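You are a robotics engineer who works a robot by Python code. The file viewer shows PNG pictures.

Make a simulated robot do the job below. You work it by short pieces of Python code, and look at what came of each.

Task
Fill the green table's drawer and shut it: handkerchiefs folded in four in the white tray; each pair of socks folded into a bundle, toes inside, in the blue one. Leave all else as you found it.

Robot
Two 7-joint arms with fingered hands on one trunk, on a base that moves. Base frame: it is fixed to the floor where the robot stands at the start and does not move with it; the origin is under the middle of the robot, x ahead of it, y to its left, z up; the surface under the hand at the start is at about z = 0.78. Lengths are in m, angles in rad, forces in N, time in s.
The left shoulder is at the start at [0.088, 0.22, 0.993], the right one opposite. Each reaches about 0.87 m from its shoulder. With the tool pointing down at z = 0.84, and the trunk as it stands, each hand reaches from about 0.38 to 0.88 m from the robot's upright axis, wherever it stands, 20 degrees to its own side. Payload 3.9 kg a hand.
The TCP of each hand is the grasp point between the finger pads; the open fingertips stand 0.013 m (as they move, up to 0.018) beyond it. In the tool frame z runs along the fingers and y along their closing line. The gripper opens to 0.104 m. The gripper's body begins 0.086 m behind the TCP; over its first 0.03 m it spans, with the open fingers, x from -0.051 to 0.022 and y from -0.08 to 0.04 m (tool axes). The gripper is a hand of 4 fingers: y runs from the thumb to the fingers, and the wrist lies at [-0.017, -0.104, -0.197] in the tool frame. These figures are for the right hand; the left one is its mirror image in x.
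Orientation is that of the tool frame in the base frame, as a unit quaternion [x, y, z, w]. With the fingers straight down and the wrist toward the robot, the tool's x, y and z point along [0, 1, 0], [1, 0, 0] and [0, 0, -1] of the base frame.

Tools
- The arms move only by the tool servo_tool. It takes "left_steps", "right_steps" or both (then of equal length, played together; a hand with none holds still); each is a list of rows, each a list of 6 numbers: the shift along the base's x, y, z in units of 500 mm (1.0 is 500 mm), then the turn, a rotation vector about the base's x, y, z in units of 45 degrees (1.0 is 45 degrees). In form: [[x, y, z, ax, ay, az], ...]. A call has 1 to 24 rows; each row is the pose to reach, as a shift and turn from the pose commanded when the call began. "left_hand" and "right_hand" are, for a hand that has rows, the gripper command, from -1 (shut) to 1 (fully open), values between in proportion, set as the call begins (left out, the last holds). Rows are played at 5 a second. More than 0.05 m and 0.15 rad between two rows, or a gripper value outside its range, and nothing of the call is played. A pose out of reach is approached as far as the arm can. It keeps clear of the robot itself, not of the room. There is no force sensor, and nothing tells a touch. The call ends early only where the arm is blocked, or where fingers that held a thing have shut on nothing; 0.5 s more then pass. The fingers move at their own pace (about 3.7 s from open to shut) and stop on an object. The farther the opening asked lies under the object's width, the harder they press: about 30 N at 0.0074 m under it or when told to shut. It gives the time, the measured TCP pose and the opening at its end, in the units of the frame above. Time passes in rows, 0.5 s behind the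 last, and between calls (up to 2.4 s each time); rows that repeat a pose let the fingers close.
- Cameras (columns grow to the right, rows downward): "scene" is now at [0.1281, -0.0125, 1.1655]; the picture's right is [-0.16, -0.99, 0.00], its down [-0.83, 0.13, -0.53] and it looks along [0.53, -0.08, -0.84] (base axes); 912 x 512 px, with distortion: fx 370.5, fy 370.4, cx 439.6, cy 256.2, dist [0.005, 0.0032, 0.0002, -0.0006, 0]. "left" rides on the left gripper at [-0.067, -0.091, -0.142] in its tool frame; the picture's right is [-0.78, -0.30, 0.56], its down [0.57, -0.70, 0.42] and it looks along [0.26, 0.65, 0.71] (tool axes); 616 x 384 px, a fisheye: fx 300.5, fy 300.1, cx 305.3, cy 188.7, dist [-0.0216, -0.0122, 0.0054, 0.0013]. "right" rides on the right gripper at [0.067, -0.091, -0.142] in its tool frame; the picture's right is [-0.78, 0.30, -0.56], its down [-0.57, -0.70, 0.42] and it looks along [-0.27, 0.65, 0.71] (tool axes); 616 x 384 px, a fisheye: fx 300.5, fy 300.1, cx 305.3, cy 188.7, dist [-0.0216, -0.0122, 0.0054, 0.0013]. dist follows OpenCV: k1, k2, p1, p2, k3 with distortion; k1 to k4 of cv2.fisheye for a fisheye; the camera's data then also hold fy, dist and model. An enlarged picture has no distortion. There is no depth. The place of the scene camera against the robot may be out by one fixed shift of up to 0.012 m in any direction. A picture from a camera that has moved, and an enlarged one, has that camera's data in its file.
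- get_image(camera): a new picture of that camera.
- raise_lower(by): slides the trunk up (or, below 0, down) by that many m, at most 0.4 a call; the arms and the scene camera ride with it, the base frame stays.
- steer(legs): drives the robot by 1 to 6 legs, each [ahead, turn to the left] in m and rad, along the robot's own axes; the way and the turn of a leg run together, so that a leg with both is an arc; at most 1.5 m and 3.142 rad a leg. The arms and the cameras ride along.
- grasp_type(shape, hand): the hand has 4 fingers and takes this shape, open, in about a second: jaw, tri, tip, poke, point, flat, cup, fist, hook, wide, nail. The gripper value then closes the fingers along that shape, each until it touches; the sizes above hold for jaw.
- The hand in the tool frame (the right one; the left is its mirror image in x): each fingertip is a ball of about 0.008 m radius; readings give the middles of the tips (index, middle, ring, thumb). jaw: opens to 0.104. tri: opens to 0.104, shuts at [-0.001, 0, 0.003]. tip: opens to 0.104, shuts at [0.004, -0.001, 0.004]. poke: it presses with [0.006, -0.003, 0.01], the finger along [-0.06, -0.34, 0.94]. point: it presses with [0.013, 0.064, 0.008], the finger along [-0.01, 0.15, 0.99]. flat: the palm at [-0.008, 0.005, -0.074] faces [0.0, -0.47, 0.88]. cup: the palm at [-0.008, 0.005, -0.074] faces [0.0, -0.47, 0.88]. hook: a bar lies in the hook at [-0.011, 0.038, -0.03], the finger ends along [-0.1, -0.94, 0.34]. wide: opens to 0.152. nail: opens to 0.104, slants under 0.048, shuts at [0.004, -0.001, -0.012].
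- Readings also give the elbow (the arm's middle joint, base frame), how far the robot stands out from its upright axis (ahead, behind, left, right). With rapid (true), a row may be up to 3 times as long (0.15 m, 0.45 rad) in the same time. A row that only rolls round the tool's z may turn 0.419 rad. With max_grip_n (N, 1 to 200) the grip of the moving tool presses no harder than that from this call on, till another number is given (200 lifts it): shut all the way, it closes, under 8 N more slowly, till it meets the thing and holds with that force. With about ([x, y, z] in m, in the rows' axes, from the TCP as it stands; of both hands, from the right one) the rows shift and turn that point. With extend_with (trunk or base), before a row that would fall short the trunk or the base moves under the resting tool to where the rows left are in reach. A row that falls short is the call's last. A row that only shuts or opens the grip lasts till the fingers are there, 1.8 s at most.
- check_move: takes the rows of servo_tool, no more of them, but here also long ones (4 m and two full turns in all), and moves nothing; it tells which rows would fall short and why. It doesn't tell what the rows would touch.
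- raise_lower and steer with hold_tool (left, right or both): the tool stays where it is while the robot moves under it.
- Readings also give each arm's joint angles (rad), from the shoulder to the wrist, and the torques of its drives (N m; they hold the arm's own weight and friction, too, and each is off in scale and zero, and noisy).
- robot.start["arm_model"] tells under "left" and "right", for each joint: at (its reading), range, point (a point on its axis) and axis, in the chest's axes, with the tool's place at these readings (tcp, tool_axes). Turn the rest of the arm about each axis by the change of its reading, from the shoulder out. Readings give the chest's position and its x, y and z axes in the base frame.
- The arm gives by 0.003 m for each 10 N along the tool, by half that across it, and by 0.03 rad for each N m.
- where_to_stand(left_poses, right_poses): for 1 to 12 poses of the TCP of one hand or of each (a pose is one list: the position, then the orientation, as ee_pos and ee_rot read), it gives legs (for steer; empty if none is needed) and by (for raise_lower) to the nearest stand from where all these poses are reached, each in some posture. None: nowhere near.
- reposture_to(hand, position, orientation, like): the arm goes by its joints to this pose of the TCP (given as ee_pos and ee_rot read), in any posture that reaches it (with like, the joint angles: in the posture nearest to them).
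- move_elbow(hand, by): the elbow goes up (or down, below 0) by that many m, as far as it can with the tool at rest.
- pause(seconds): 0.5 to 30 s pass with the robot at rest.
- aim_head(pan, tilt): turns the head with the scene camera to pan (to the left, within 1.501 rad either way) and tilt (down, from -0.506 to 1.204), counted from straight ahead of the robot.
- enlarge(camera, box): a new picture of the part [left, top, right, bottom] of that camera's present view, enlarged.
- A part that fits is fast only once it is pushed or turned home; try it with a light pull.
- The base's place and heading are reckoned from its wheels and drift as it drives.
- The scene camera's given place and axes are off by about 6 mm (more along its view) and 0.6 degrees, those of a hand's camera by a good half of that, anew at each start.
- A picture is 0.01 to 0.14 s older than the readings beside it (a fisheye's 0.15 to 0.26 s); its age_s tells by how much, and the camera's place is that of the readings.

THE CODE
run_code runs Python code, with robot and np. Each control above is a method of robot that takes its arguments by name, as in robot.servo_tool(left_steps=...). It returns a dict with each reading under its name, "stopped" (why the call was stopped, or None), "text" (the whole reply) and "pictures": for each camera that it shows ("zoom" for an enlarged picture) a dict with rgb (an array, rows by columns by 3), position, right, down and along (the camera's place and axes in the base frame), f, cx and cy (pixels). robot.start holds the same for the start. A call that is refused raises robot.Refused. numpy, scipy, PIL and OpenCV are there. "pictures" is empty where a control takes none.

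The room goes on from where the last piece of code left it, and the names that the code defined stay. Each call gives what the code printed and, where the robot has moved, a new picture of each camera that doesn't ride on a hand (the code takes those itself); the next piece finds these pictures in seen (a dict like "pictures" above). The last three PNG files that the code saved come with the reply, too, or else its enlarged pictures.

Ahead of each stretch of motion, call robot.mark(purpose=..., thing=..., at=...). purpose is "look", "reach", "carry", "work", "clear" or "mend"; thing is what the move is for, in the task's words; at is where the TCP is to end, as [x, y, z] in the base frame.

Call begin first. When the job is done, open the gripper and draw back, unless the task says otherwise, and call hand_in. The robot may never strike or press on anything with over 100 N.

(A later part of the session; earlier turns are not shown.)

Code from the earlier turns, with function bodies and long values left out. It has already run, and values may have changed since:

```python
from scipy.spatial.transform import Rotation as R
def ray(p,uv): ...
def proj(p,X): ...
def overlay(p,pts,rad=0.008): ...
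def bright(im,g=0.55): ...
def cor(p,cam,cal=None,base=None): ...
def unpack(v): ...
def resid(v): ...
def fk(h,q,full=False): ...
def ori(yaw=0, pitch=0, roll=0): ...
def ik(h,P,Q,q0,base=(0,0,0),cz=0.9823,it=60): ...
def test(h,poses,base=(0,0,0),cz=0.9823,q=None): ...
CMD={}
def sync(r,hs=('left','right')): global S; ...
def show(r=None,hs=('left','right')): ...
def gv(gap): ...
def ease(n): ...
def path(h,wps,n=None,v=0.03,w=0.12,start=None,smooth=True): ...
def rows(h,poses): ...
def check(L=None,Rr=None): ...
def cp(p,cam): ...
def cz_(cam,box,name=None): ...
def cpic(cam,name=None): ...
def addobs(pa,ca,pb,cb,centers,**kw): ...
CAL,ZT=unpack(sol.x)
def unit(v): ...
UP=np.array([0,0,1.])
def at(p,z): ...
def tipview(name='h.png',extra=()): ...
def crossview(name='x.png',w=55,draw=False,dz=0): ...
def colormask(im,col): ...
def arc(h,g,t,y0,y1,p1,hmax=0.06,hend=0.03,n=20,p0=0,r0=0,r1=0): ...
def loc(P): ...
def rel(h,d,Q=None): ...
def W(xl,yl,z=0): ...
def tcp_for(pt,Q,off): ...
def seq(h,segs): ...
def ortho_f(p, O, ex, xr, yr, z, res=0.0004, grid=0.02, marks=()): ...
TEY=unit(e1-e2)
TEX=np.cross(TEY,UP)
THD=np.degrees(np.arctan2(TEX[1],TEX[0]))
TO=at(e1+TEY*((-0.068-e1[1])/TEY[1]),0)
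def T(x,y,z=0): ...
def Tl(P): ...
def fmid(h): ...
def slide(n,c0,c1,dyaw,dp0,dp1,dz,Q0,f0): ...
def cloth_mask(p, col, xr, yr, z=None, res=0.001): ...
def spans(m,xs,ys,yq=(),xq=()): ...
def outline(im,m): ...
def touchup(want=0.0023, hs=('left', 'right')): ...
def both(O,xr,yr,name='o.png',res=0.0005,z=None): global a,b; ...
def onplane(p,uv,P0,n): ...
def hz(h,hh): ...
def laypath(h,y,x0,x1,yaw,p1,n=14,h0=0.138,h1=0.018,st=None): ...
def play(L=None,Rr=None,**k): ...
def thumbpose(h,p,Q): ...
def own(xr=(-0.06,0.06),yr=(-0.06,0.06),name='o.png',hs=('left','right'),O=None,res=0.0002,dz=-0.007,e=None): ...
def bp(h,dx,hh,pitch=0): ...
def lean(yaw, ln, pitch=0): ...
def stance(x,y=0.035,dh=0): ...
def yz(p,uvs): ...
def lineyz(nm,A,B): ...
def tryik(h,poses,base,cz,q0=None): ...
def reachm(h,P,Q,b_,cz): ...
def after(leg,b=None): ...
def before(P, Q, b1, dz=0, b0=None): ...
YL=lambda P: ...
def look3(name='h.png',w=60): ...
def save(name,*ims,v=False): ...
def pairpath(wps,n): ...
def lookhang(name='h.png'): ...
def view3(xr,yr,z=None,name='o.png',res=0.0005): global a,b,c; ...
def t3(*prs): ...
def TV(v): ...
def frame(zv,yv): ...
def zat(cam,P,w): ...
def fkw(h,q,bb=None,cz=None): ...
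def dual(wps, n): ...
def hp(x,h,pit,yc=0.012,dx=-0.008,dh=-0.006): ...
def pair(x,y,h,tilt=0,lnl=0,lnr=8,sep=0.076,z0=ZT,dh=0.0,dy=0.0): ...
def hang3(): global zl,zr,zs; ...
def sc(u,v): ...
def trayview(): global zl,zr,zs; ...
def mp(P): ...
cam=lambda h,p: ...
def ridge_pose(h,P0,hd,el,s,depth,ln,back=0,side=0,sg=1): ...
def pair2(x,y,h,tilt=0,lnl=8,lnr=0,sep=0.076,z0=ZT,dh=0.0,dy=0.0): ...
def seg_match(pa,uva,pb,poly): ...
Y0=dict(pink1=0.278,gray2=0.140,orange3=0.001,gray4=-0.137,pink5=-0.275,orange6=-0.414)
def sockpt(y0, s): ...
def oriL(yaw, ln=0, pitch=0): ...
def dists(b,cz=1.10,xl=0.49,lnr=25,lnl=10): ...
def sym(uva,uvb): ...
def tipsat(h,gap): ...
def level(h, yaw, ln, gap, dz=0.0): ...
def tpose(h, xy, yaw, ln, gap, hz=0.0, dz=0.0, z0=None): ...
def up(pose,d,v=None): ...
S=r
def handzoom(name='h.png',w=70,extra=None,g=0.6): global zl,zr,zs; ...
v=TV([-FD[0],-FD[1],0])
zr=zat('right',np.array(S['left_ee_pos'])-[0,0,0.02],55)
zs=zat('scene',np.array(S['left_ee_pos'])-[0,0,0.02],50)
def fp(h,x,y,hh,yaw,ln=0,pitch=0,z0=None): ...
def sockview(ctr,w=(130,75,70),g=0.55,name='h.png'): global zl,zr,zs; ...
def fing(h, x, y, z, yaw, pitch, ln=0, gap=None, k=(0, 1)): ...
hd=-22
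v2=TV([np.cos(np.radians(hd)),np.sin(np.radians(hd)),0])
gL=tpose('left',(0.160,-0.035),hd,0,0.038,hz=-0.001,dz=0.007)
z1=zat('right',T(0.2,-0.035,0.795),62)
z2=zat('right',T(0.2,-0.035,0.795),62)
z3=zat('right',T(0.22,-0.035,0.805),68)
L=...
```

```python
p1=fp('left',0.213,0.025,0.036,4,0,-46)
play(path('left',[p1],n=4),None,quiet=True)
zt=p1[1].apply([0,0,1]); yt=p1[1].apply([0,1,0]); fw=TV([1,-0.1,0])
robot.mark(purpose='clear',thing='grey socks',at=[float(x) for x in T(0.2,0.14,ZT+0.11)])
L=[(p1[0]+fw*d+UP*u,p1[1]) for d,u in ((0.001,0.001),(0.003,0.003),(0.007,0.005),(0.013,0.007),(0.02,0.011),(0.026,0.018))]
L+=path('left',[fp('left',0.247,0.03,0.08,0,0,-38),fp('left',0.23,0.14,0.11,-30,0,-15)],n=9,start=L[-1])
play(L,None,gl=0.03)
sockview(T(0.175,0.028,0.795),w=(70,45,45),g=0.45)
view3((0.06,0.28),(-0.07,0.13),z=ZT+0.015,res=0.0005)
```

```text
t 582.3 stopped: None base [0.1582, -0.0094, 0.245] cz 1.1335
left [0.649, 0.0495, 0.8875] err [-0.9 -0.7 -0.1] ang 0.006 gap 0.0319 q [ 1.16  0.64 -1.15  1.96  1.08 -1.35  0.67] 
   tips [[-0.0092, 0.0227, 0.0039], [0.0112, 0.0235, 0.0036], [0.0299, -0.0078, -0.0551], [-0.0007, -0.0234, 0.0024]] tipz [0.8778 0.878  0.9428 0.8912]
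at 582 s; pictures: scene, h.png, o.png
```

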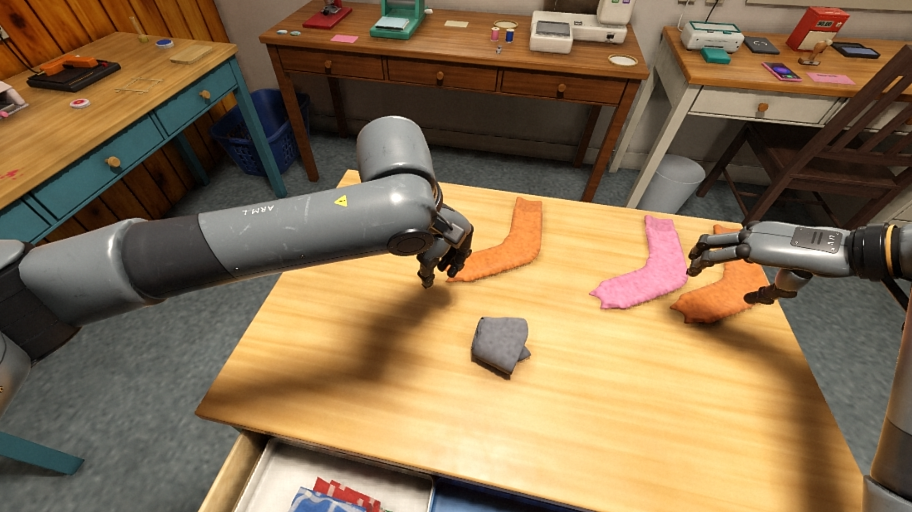

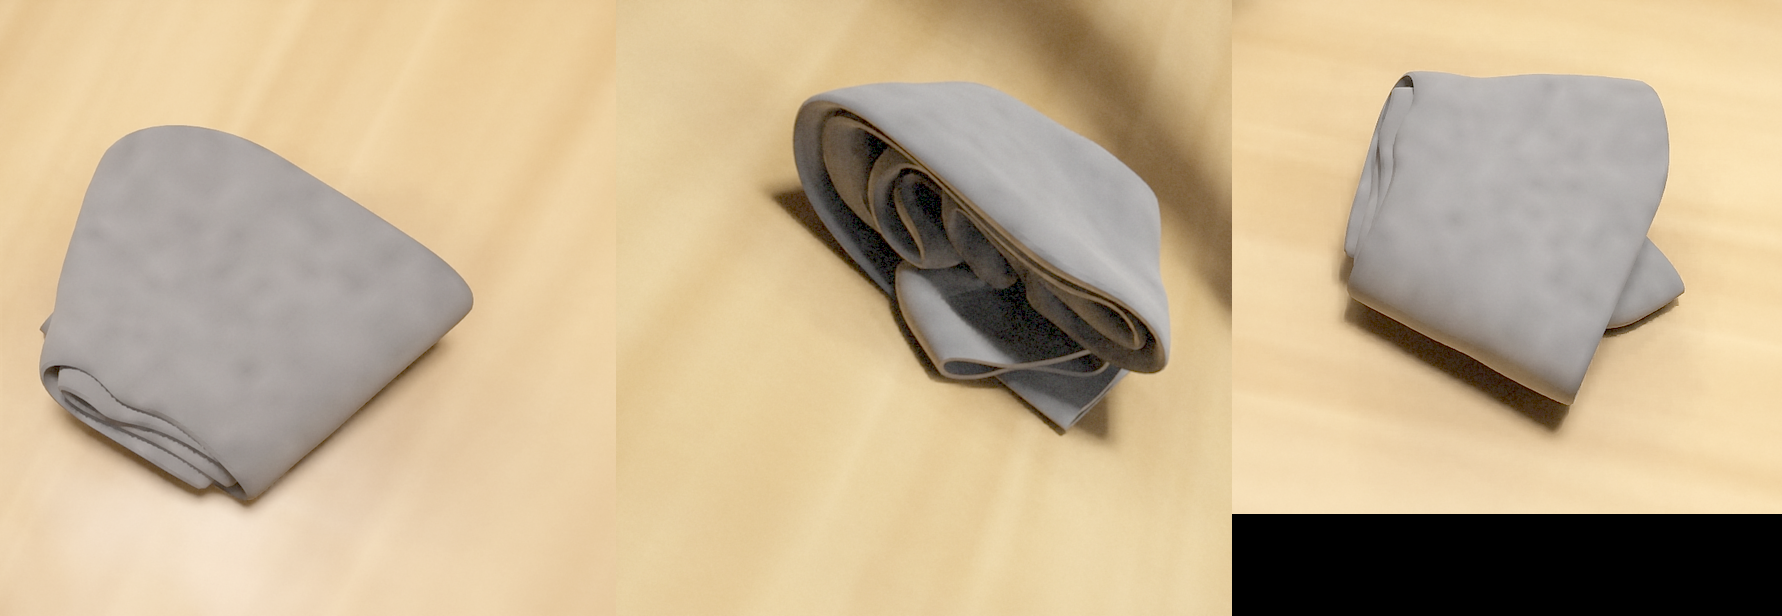

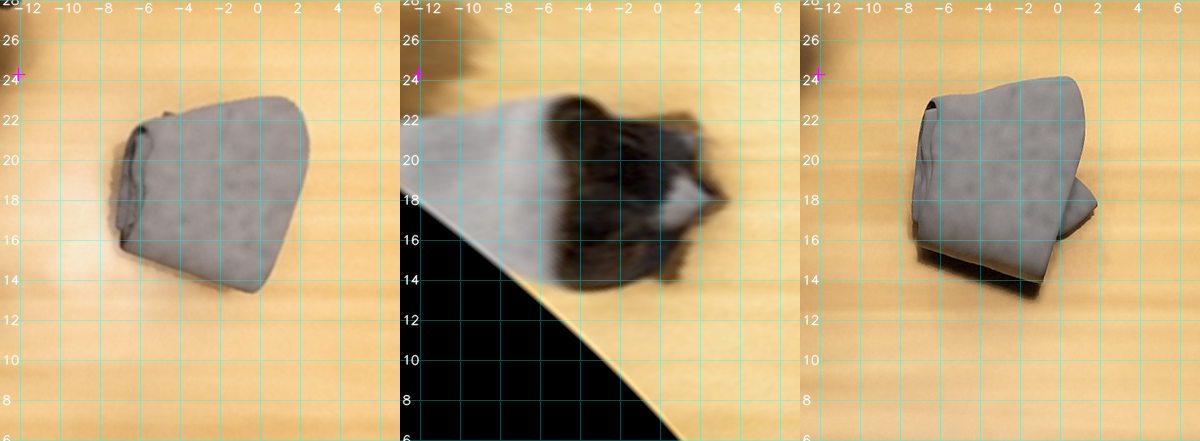

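```python
bx,by,bth=S['robot x, y, heading']
for k,ths in (('pink5',(4,6,8,10,12)),('pink1',(20,23,26,29))):
    for th in ths:
        b=(bx,by,np.radians(THD+th))
        a=tpose('left',sockpt(Y0[k],0.066),-56.5,10,0.0); out=[round(reachm('left',*a,b,1.134),3)]
        for x,ln in ((0.49,-25),(0.485,-32)):
            out.append(round(reachm('right',*tpose('right',(x,Y0[k]),90,ln,0.036),b,1.134),3))
        print(k,th,out)
p0=cpic('scene')
ims=[]
for yr in ((0.20,0.46),(-0.36,-0.08)):
    cs=np.array([T(x,y,ZT) for x in (0.27,0.61) for y in yr]); uv=proj(p0,cs)
    lo=np.maximum(uv.min(0)-2,0); hi=np.minimum(uv.max(0)+2,[911,511])
    c=cz_('scene',[lo[0],lo[1],hi[0],hi[1]])
    ims.append(ortho_f(c,TO,TEX,(0.27,0.61),(-yr[1],-yr[0]),ZT+0.004,res=0.00056,grid=0.02))
save('o.png',*ims)
```

```text
pink5 4 [np.float64(0.596), np.float64(0.644), np.float64(0.627)]
pink5 6 [np.float64(0.603), np.float64(0.639), np.float64(0.622)]
pink5 8 [np.float64(0.611), np.float64(0.634), np.float64(0.617)]
pink5 10 [np.float64(0.618), np.float64(0.629), np.float64(0.613)]
pink5 12 [np.float64(0.625), np.float64(0.625), np.float64(0.609)]
pink1 20 [np.float64(0.576), np.float64(0.626), np.float64(0.607)]
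pink1 23 [np.float64(0.587), np.float64(0.614), np.float64(0.595)]
pink1 26 [np.float64(0.598), np.float64(0.603), np.float64(0.584)]
pink1 29 [np.float64(0.61), np.float64(0.592), np.float64(0.573)]
at 582 s; pictures: o.png
```

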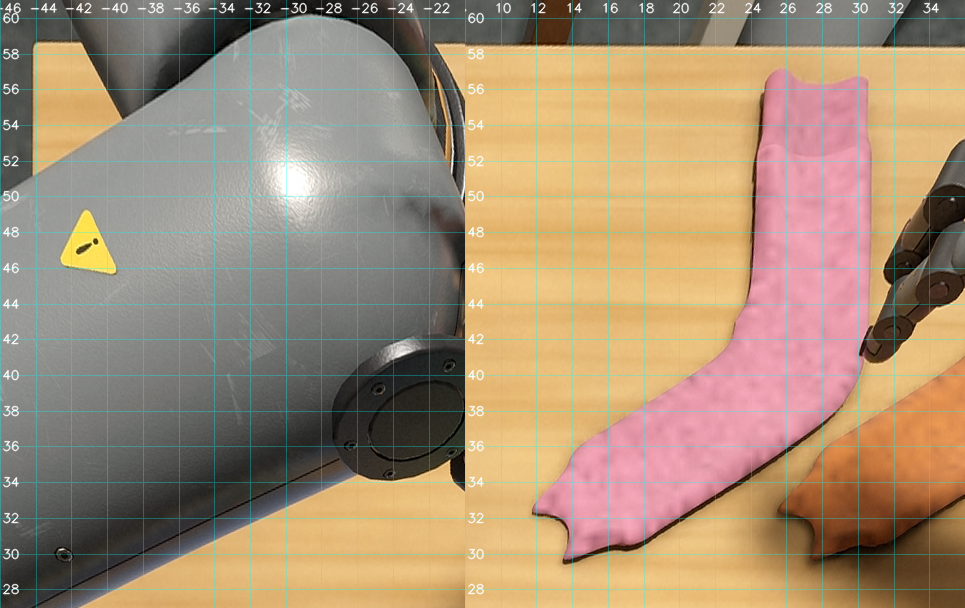

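```python
y0=Y0['pink5']
gL=tpose('left',sockpt(y0,0.046)-[0.002,0.001],-56.5,13,0.038,hz=-0.003); gR=tpose('right',(0.485,y0),80,-29,0.036,hz=0.006)
robot.mark(purpose='reach',thing='pink sock',at=[float(x) for x in gL[0]])
r=robot.steer(legs=[[0.0,float(np.radians(-9.5))]]); sync(r)
b=S['robot x, y, heading']; print(Tl(np.r_[b[:2],0]),np.degrees(b[2])-THD)
print(reachm('left',*gL,b,1.134),reachm('right',*gR,b,1.134))
L=path('left',[up(gL,0.075,-v*0.05),up(gL,0.04)],n=16); Rr=path('right',[up(gR,0.075,-TEX*0.05-TEY*0.03),up(gR,0.04)],n=16)
check(L+[gL,(gL[0]+v*0.017,gL[1])],Rr+[gR,gR])
```

```text
[-0.2521  0.0398] 8.705859889137303
0.6014586495526185 0.5922323547735515
every row is in reach
left fingertips at the last pose, as now bent (base frame): [[0.745, -0.304, 0.781], [0.762, -0.295, 0.785], [0.751, -0.263, 0.844], [0.73, -0.259, 0.781]]
right fingertips at the last pose, as now bent (base frame): [[0.87, -0.336, 0.792], [0.889, -0.341, 0.803], [0.867, -0.391, 0.858], [0.863, -0.42, 0.79]]
at 584 s; pictures: scene
```

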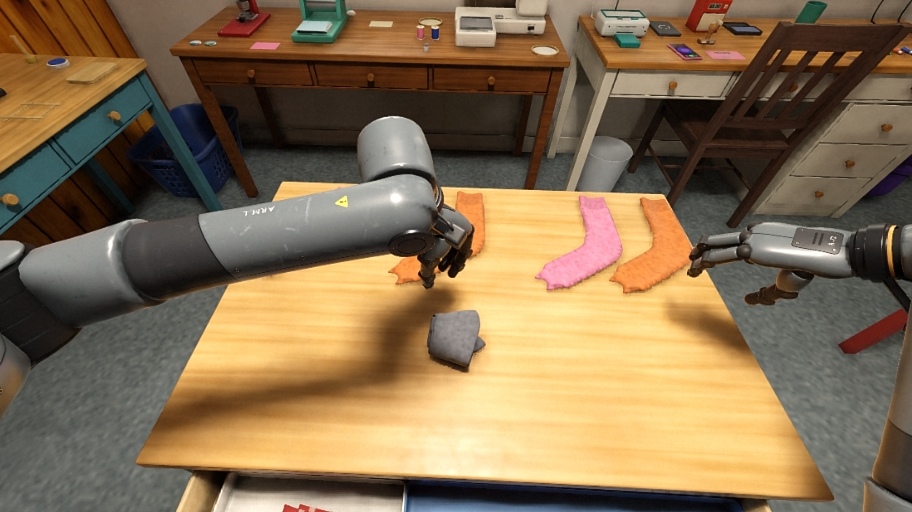

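```python
play(L,Rr,gl=0.038,gr=0.036)
view3((0.28,0.60),(-0.35,-0.09),z=ZT+0.004,res=0.0005)
```

```text
t 588.2 stopped: None base [0.1614, -0.0084, 0.073] cz 1.134
left [0.7337, -0.265, 0.8253] err [ 1.2  0.3 -0. ] ang 0.004 gap 0.0382 q [ 1.33 -0.04 -1.41  1.1   0.81 -0.78  0.44] 
   tips [[-0.009, 0.0265, 0.004], [0.0114, 0.0273, 0.0036], [0.0299, -0.0078, -0.0551], [0.0005, -0.0271, 0.0027]] tipz [0.8209 0.8259 0.8852 0.8213]
right [0.8692, -0.3785, 0.8369] err [-0.6  0.  -0.2] ang 0.006 gap 0.0364 q [ 0.55  0.65  0.2   1.2   1.21 -1.37 -1.63] 
   tips [[0.009, 0.025, 0.004], [-0.0108, 0.0259, 0.0035], [-0.03, -0.0069, -0.0542], [-0.0005, -0.0253, 0.0024]] tipz [0.8315 0.8417 0.8979 0.8326]
at 588 s; pictures: scene, o.png
```

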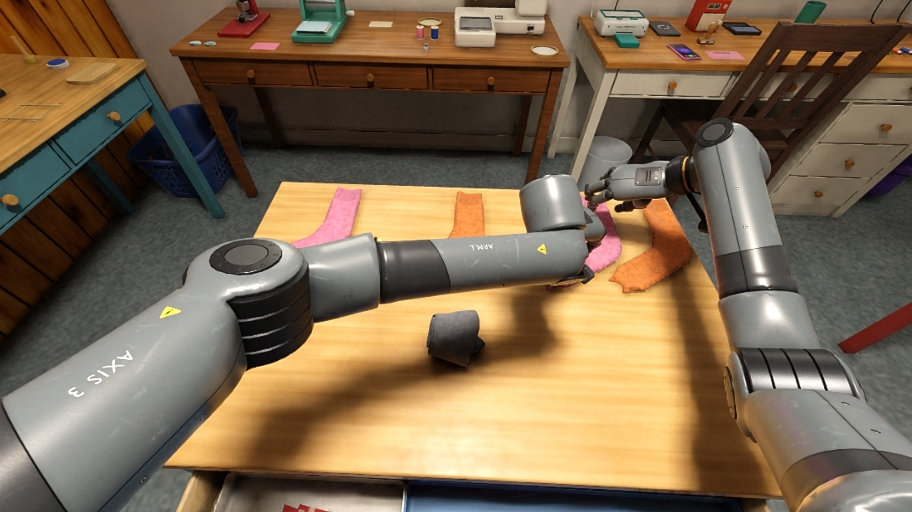

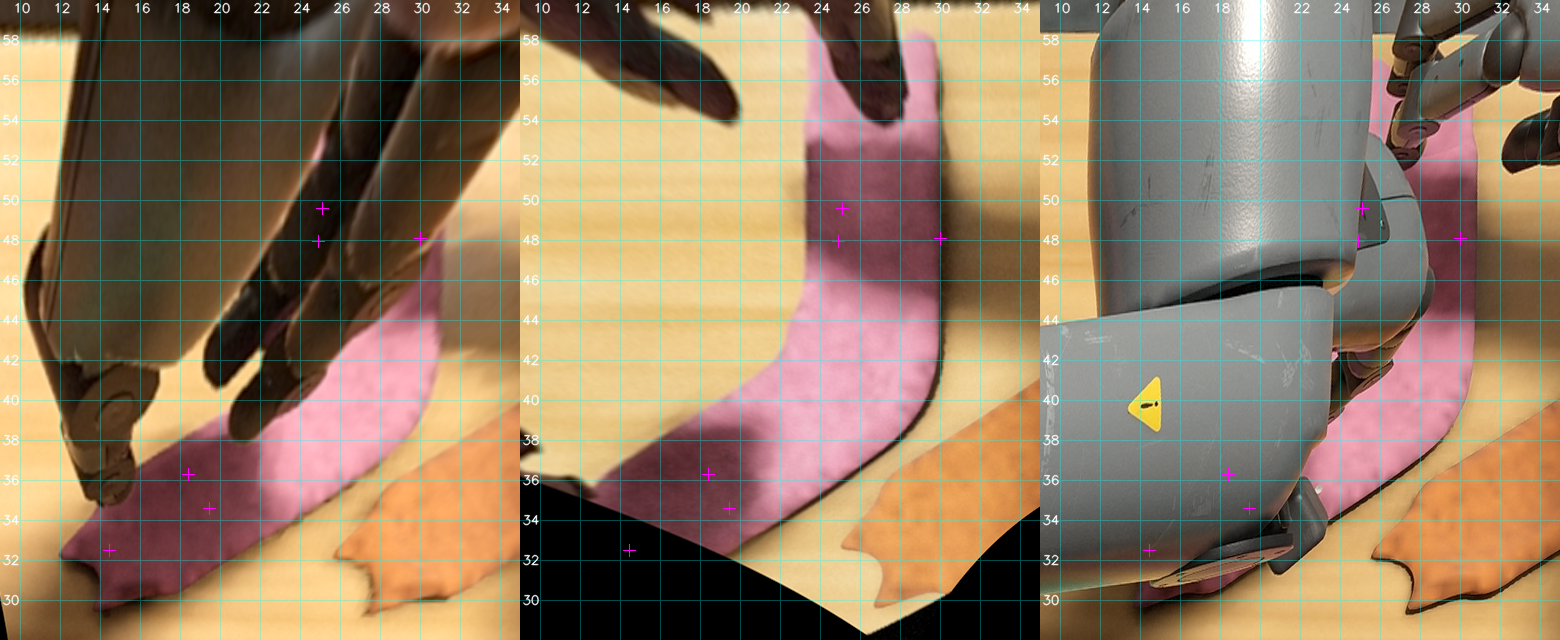

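```python
gL=(gL[0]-v*0.003,gL[1]); gR=up(gR,0.001)
play(path('left',[gL],n=6),path('right',[gR],n=6))
handzoom(w=90)
```

```text
t 589.9 stopped: None base [0.1614, -0.0084, 0.073] cz 1.1338
left [0.7304, -0.2634, 0.7917] err [-0.7 -0.7  6.4] ang 0.006 gap 0.0385 q [ 1.42 -0.06 -1.63  1.06  0.88 -0.63  0.58] 
   tips [[-0.009, 0.0265, 0.004], [0.0114, 0.0273, 0.0036], [0.0299, -0.0078, -0.0551], [0.0012, -0.027, 0.0014]] tipz [0.7873 0.7924 0.8516 0.7891]
right [0.8684, -0.3784, 0.801] err [-1.4  0.1  2.9] ang 0.009 gap 0.0364 q [ 0.54  0.62  0.18  1.12  1.21 -1.31 -1.71] 
   tips [[0.009, 0.025, 0.004], [-0.0108, 0.0259, 0.0035], [-0.03, -0.0069, -0.0542], [-0.001, -0.0262, 0.0021]] tipz [0.7955 0.8058 0.862  0.7972]
at 590 s; pictures: scene, h.png
```

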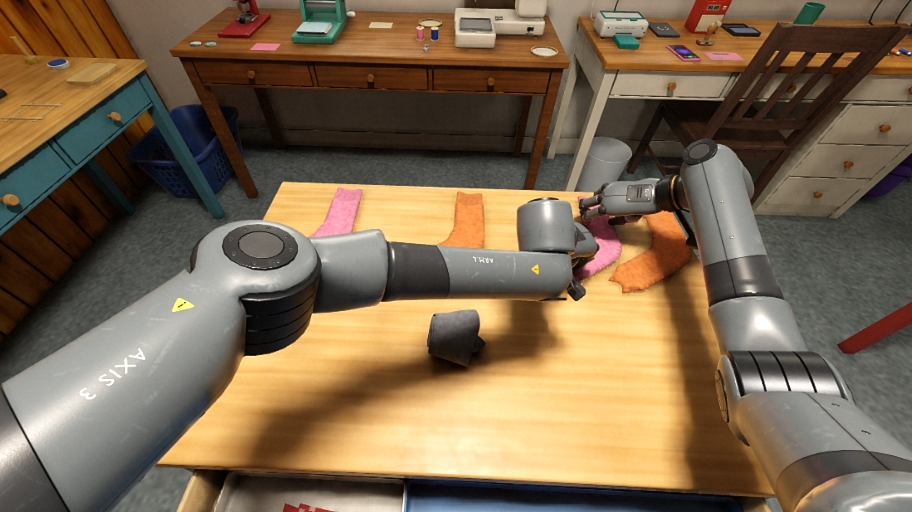

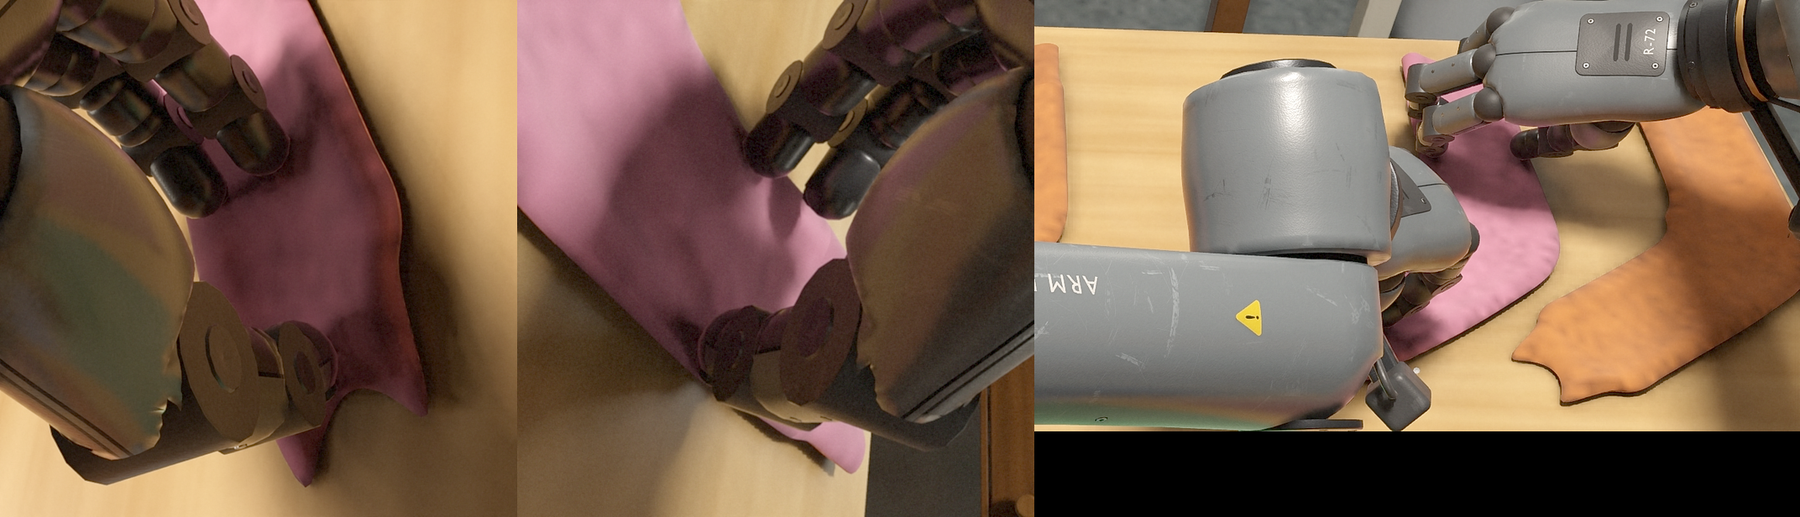

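```python
gL=up(gL,0.002)
L=[(gL[0]+v*d,gL[1]) for d in (0.005,0.008,0.011,0.013,0.015,0.015,0.015,0.015,0.015)]
robot.mark(purpose='work',thing='pink sock',at=[float(x) for x in L[-1][0]])
play(L,[gR]*len(L),gl=0.0,gr=0.0)
pL=CMD['left']; pR=CMD['right']
L,Rr=dual([(up(pL,0.068),up(pR,0.066))],7)
robot.mark(purpose='carry',thing='pink sock',at=[float(x) for x in L[-1][0]])
play(L,Rr)
handzoom(w=130)
```

```text
t 592.3 stopped: None base [0.1614, -0.0084, 0.073] cz 1.1334
left [0.7387, -0.2763, 0.7916] err [ 0.4 -0.5  4.3] ang 0.011 gap 0.0 q [ 1.47 -0.12 -1.68  0.95  0.99 -0.57  0.56] 
   tips [[-0.0078, 0.012, 0.0041], [0.0105, 0.0022, 0.0046], [0.0299, -0.0078, -0.0551], [0.0004, -0.0102, 0.0035]] tipz [0.7866 0.7896 0.8514 0.7876]
right [0.8693, -0.3779, 0.8018] err [-0.5  0.6  3.7] ang 0.007 gap 0.0 q [ 0.55  0.62  0.18  1.12  1.22 -1.32 -1.71] 
   tips [[0.0065, 0.0057, 0.005], [-0.0103, -0.0046, 0.0024], [-0.0305, -0.0068, -0.057], [-0.001, -0.0055, 0.0027]] tipz [0.7949 0.8043 0.8654 0.7994]
t 594.2 stopped: None base [0.1614, -0.0084, 0.073] cz 1.1334
left [0.739, -0.2762, 0.8547] err [ 0.7 -0.4 -0.6] ang 0.005 gap 0.0 q [ 1.56 -0.03 -1.58  1.1   1.04 -0.68  0.54] 
   tips [[-0.0084, 0.0098, 0.0041], [0.0114, -0.0002, 0.0041], [0.0298, -0.0053, -0.0632], [-0.001, -0.0036, 0.0024]] tipz [0.8494 0.8532 0.9225 0.8519]
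right [0.8692, -0.379, 0.8642] err [-0.6 -0.5  0.1] ang 0.003 gap 0.0 q [ 0.56  0.67  0.2   1.24  1.22 -1.41 -1.58] 
   tips [[0.0066, 0.0045, 0.005], [-0.0103, -0.0046, 0.0024], [-0.0303, -0.0051, -0.0638], [-0.0013, -0.0081, 0.0042]] tipz [0.8571 0.8666 0.9339 0.8604]
at 594 s; pictures: scene, h.png
```

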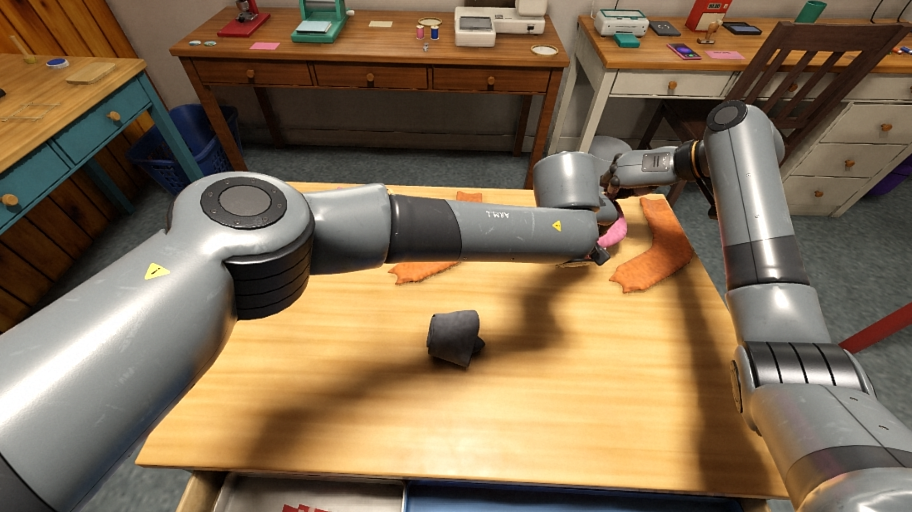

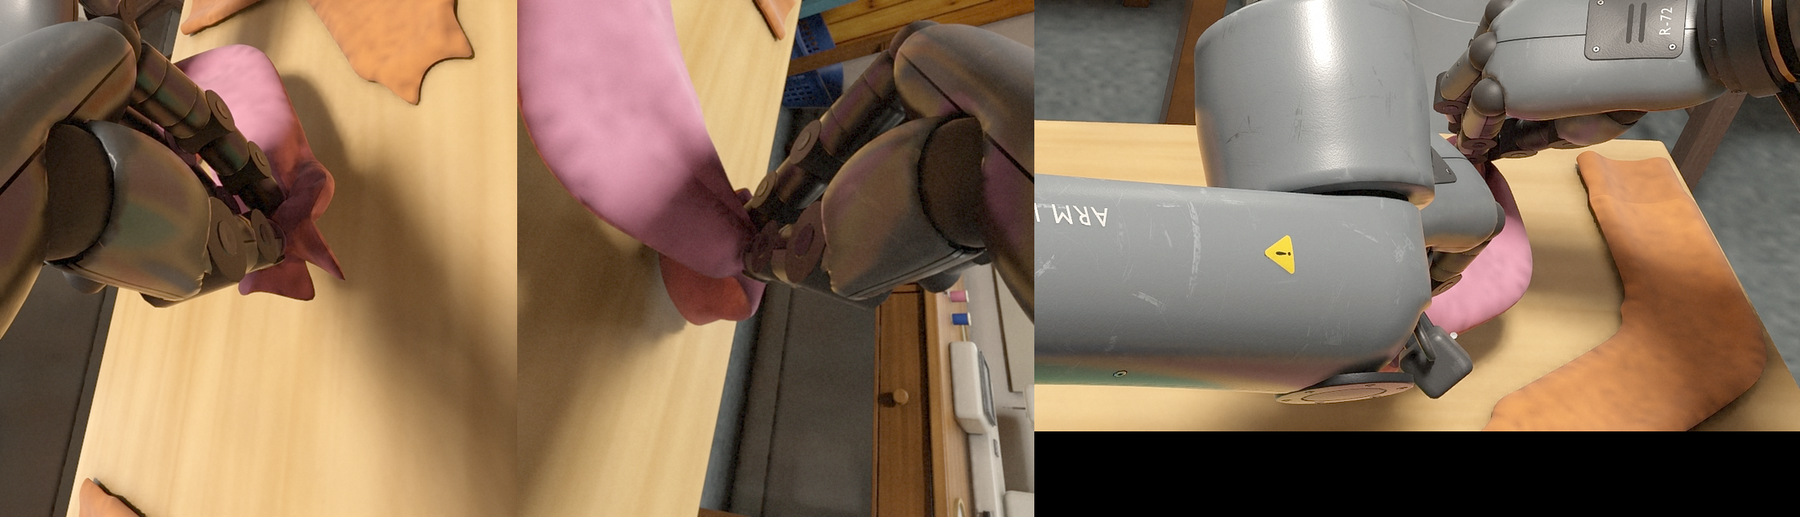

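```python
sh=TEY*(Y0['pink1']-Y0['pink5'])
leg=[0.0,np.radians(17)]; b1=after(leg)
def rotp(pose,ax,deg): return (pose[0],R.from_rotvec(np.radians(deg)*np.array(ax))*pose[1])
eL=up(pL,0.095,sh+TEX*0.02); eR=rotp(up(pR,0.092,sh+TEX*0.02),TEY,-10)
print(reachm('left',*eL,b1,1.134),reachm('right',*eR,b1,1.134))
bL,bR=before(*eL,b1),before(*eR,b1)
m=(up(pL,0.10,TEY*0.10),rotp(up(pR,0.098,TEY*0.10),TEY,-6))
L,Rr=dual([m,(bL,bR)],17)
print(Tl(bL[0]),Tl(bR[0]))
check(L,Rr)
```

```text
0.5794020775856075 0.5514625617713583
[0.4342 0.1771] [0.5404 0.0484]
every row is in reach
left fingertips at the last pose, as now bent (base frame): [[0.852, 0.062, 0.878], [0.868, 0.077, 0.881], [0.87, 0.085, 0.951], [0.856, 0.078, 0.879]]
right fingertips at the last pose, as now bent (base frame): [[0.952, -0.056, 0.883], [0.958, -0.071, 0.895], [0.93, -0.066, 0.958], [0.951, -0.071, 0.887]]
at 594 s; pictures: scene
```

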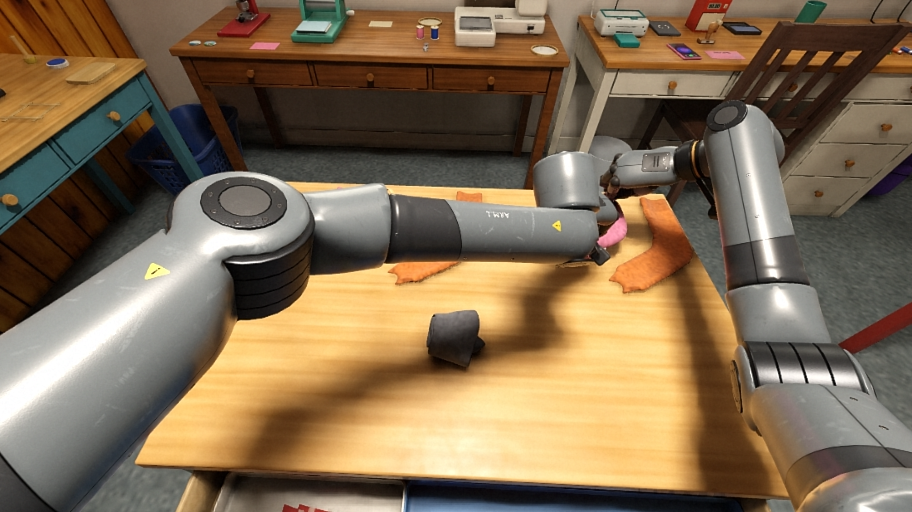

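```python
robot.mark(purpose='carry',thing='pink sock',at=[float(x) for x in eL[0]])
play(L,Rr,quiet=True)
r=robot.steer(legs=[[0.0,float(leg[1])]]); sync(r); show()
b=S['robot x, y, heading']; print(Tl(np.r_[b[:2],0]),np.degrees(b[2])-THD, Tl(CMD['left'][0]),Tl(eL[0]),Tl(CMD['right'][0]),Tl(eR[0]))
sockview(T(0.45,0.31,0.84),w=(130,130,55),g=0.55)
view3((0.28,0.60),(0.20,0.47),z=ZT+0.004,res=0.0005)
```

```text
t 600.7 stopped: None base [0.1613, -0.006, 0.366] cz 1.1338
left [0.802, 0.2763, 0.882] err [0. 0. 0.] ang 0.000 gap 0.0 q [ 1.38  0.72 -1.32  1.25  1.92 -0.79 -0.89] 
   tips [[-0.0079, 0.0101, 0.0044], [0.0114, -0.0002, 0.0041], [0.0295, -0.0043, -0.0635], [-0.001, -0.0036, 0.0024]] tipz [0.8765 0.8805 0.9501 0.8792]
right [0.9336, 0.1731, 0.8907] err [0. 0. 0.] ang 0.000 gap 0.0 q [ 0.75  0.22 -0.31  1.3   0.35 -0.91 -0.72] 
   tips [[0.0066, 0.0045, 0.005], [-0.0103, -0.0046, 0.0024], [-0.0303, -0.0051, -0.0638], [-0.0013, -0.0081, 0.0042]] tipz [0.8832 0.8948 0.9581 0.8873]
[-0.2524  0.0422] 25.49352328647042 [0.364  0.3742] [0.3641 0.3718] [0.5033 0.2817] [0.5032 0.2797]
at 601 s; pictures: scene, h.png, o.png
```

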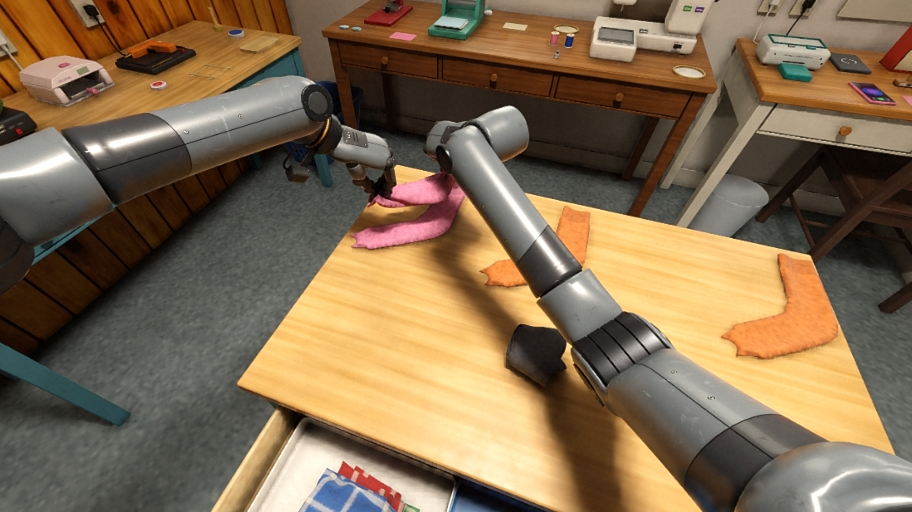

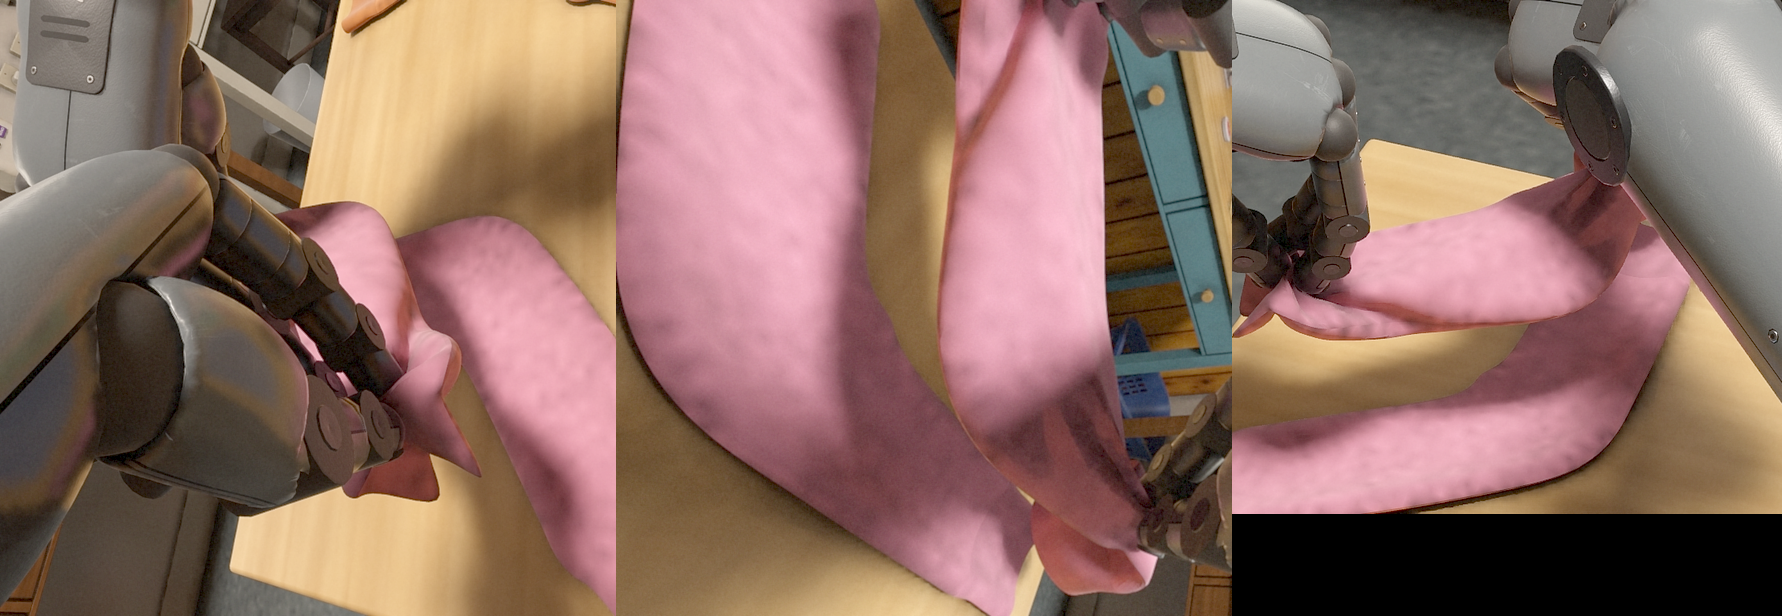

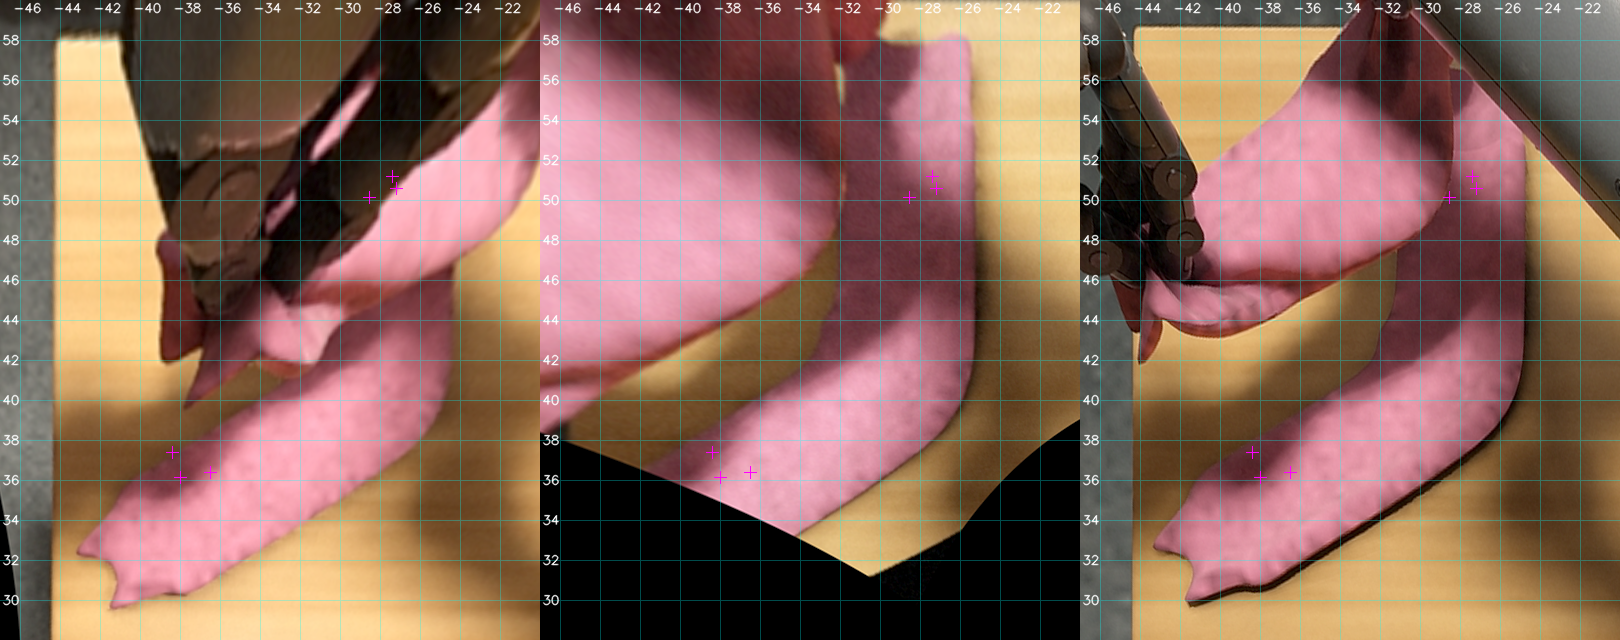

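```python
Pp=np.array(S['right_ee_pos'])+CAL['right'][6:9]
for uv in [(450,592),(520,592),(540,560),(418,520)]:
    d=ray(zr,uv)[0]; o=np.array(zr['position']); out=[]
    ts=np.linspace(0.1,0.32,441); ds=np.linalg.norm(o+ts[:,None]*d-Pp,axis=1)
    for i in np.where(np.diff(np.sign(ds-0.083)))[0]:
        X=o+ts[i]*d; out.append(np.r_[Tl(X),X[2]].round(3).tolist())
    print(uv,out)
print(seg_match(zr,(324,330),zs,[sc(*p) for p in [(1400,333),(1520,323),(1580,314),(1610,290),(1628,250),(1640,215)]]))
print(seg_match(zr,(350,430),zs,[sc(*p) for p in [(1400,333),(1520,323),(1580,314),(1610,290),(1628,250),(1640,215)]]))
print(seg_match(zs,sc(1595,306),zr,[(340,100),(324,300),(330,380),(360,440),(420,505)]))
```

```text
(450, 592) [[0.442, 0.224, 0.895], [0.555, 0.264, 0.828]]
(520, 592) [[0.443, 0.225, 0.91], [0.577, 0.274, 0.854]]
(540, 560) [[0.579, 0.293, 0.861]]
(418, 520) [[0.433, 0.235, 0.888], [0.533, 0.29, 0.814]]
(0.0, array([0.3894, 0.2442, 0.8915]), array([561., 283.]))
(0.0, array([0.4221, 0.2522, 0.8697]), array([566., 272.]))
(0.0036, array([0.3913, 0.2529, 0.8805]), array([325., 314.]))
at 601 s; pictures: none, as the robot has not moved
```

```python
ow=TV([-0.47,-0.88,0])
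w0=(up(pL,0.07,sh+TEX*0.028),rotp(up(pR,0.07,sh+TEX*0.030),TEY,-14))
w1=(up(pL,0.04,sh+TEX*0.010+ow*0.004),rotp(up(pR,0.038,sh+TEX*0.010+ow*0.003),TEY,-10))
w2=(up(pL,0.011,sh-v*0.003),rotp(up(pR,0.010,sh-TEX*0.002),TEY,-2))
L,Rr=dual([w0,w1,w2],12)
robot.mark(purpose='carry',thing='pink sock',at=[float(x) for x in w2[0][0]])
play(L,Rr)
z1=zat('right',T(0.49,0.28,0.79),130)
robot.mark(purpose='clear',thing='pink sock',at=[float(x) for x in w2[0][0]-v*0.015+UP*0.02])
L=[(w2[0][0]-v*d+UP*u,w2[0][1]) for d,u in zip((0.005,0.008,0.011,0.014,0.015,0.015,0.015,0.015,0.015,0.015),(0,0,0,0,0,0,0.002,0.008,0.016,0.02))]
Rr=[(w2[1][0]+UP*u,w2[1][1]) for u in (0,0,0,0,0,0,0.003,0.012,0.025,0.04)]
play(L,Rr,gl=0.042,gr=0.045)
handzoom(w=130)
view3((0.28,0.60),(0.20,0.47),z=ZT+0.006,res=0.0005)
```

```text
t 604.3 stopped: None base [0.1613, -0.006, 0.368] cz 1.1331
left [0.7809, 0.2762, 0.7979] err [ 0.4 -1.9 -0.4] ang 0.004 gap 0.0 q [ 1.25  0.7  -1.38  1.27  1.87 -0.67 -0.93] 
   tips [[-0.0079, 0.0101, 0.0044], [0.0114, -0.0002, 0.0041], [0.0295, -0.0043, -0.0635], [-0.001, -0.0036, 0.0024]] tipz [0.7924 0.7964 0.866  0.7951]
right [0.9109, 0.1718, 0.8081] err [-0.5 -1.1 -0. ] ang 0.005 gap 0.0 q [ 0.7   0.24 -0.39  1.22  0.46 -0.85 -0.68] 
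   tips [[0.0066, 0.0045, 0.005], [-0.0103, -0.0046, 0.0024], [-0.0303, -0.0051, -0.0638], [-0.0013, -0.0081, 0.0042]] tipz [0.8009 0.8109 0.8775 0.8044]
t 606.7 stopped: None base [0.1613, -0.006, 0.368] cz 1.1331
left [0.7736, 0.2904, 0.8184] err [ 0.4 -0.8  0.1] ang 0.002 gap 0.0414 q [ 1.26  0.77 -1.35  1.33  1.87 -0.7  -0.92] 
   tips [[-0.0086, 0.0276, 0.0037], [0.011, 0.0288, 0.0048], [0.0293, -0.0076, -0.054], [0.0006, -0.0302, 0.0025]] tipz [0.8144 0.8178 0.8771 0.8144]
right [0.9108, 0.1716, 0.8479] err [-0.6 -1.3 -0.2] ang 0.004 gap 0.045 q [ 0.73  0.26 -0.37  1.29  0.47 -0.95 -0.66] 
   tips [[0.0098, 0.0311, 0.0041], [-0.0112, 0.0299, 0.0036], [-0.0295, -0.0073, -0.0537], [-0.0002, -0.0329, 0.0038]] tipz [0.8425 0.8536 0.9081 0.8415]
at 607 s; pictures: scene, h.png, o.png
```

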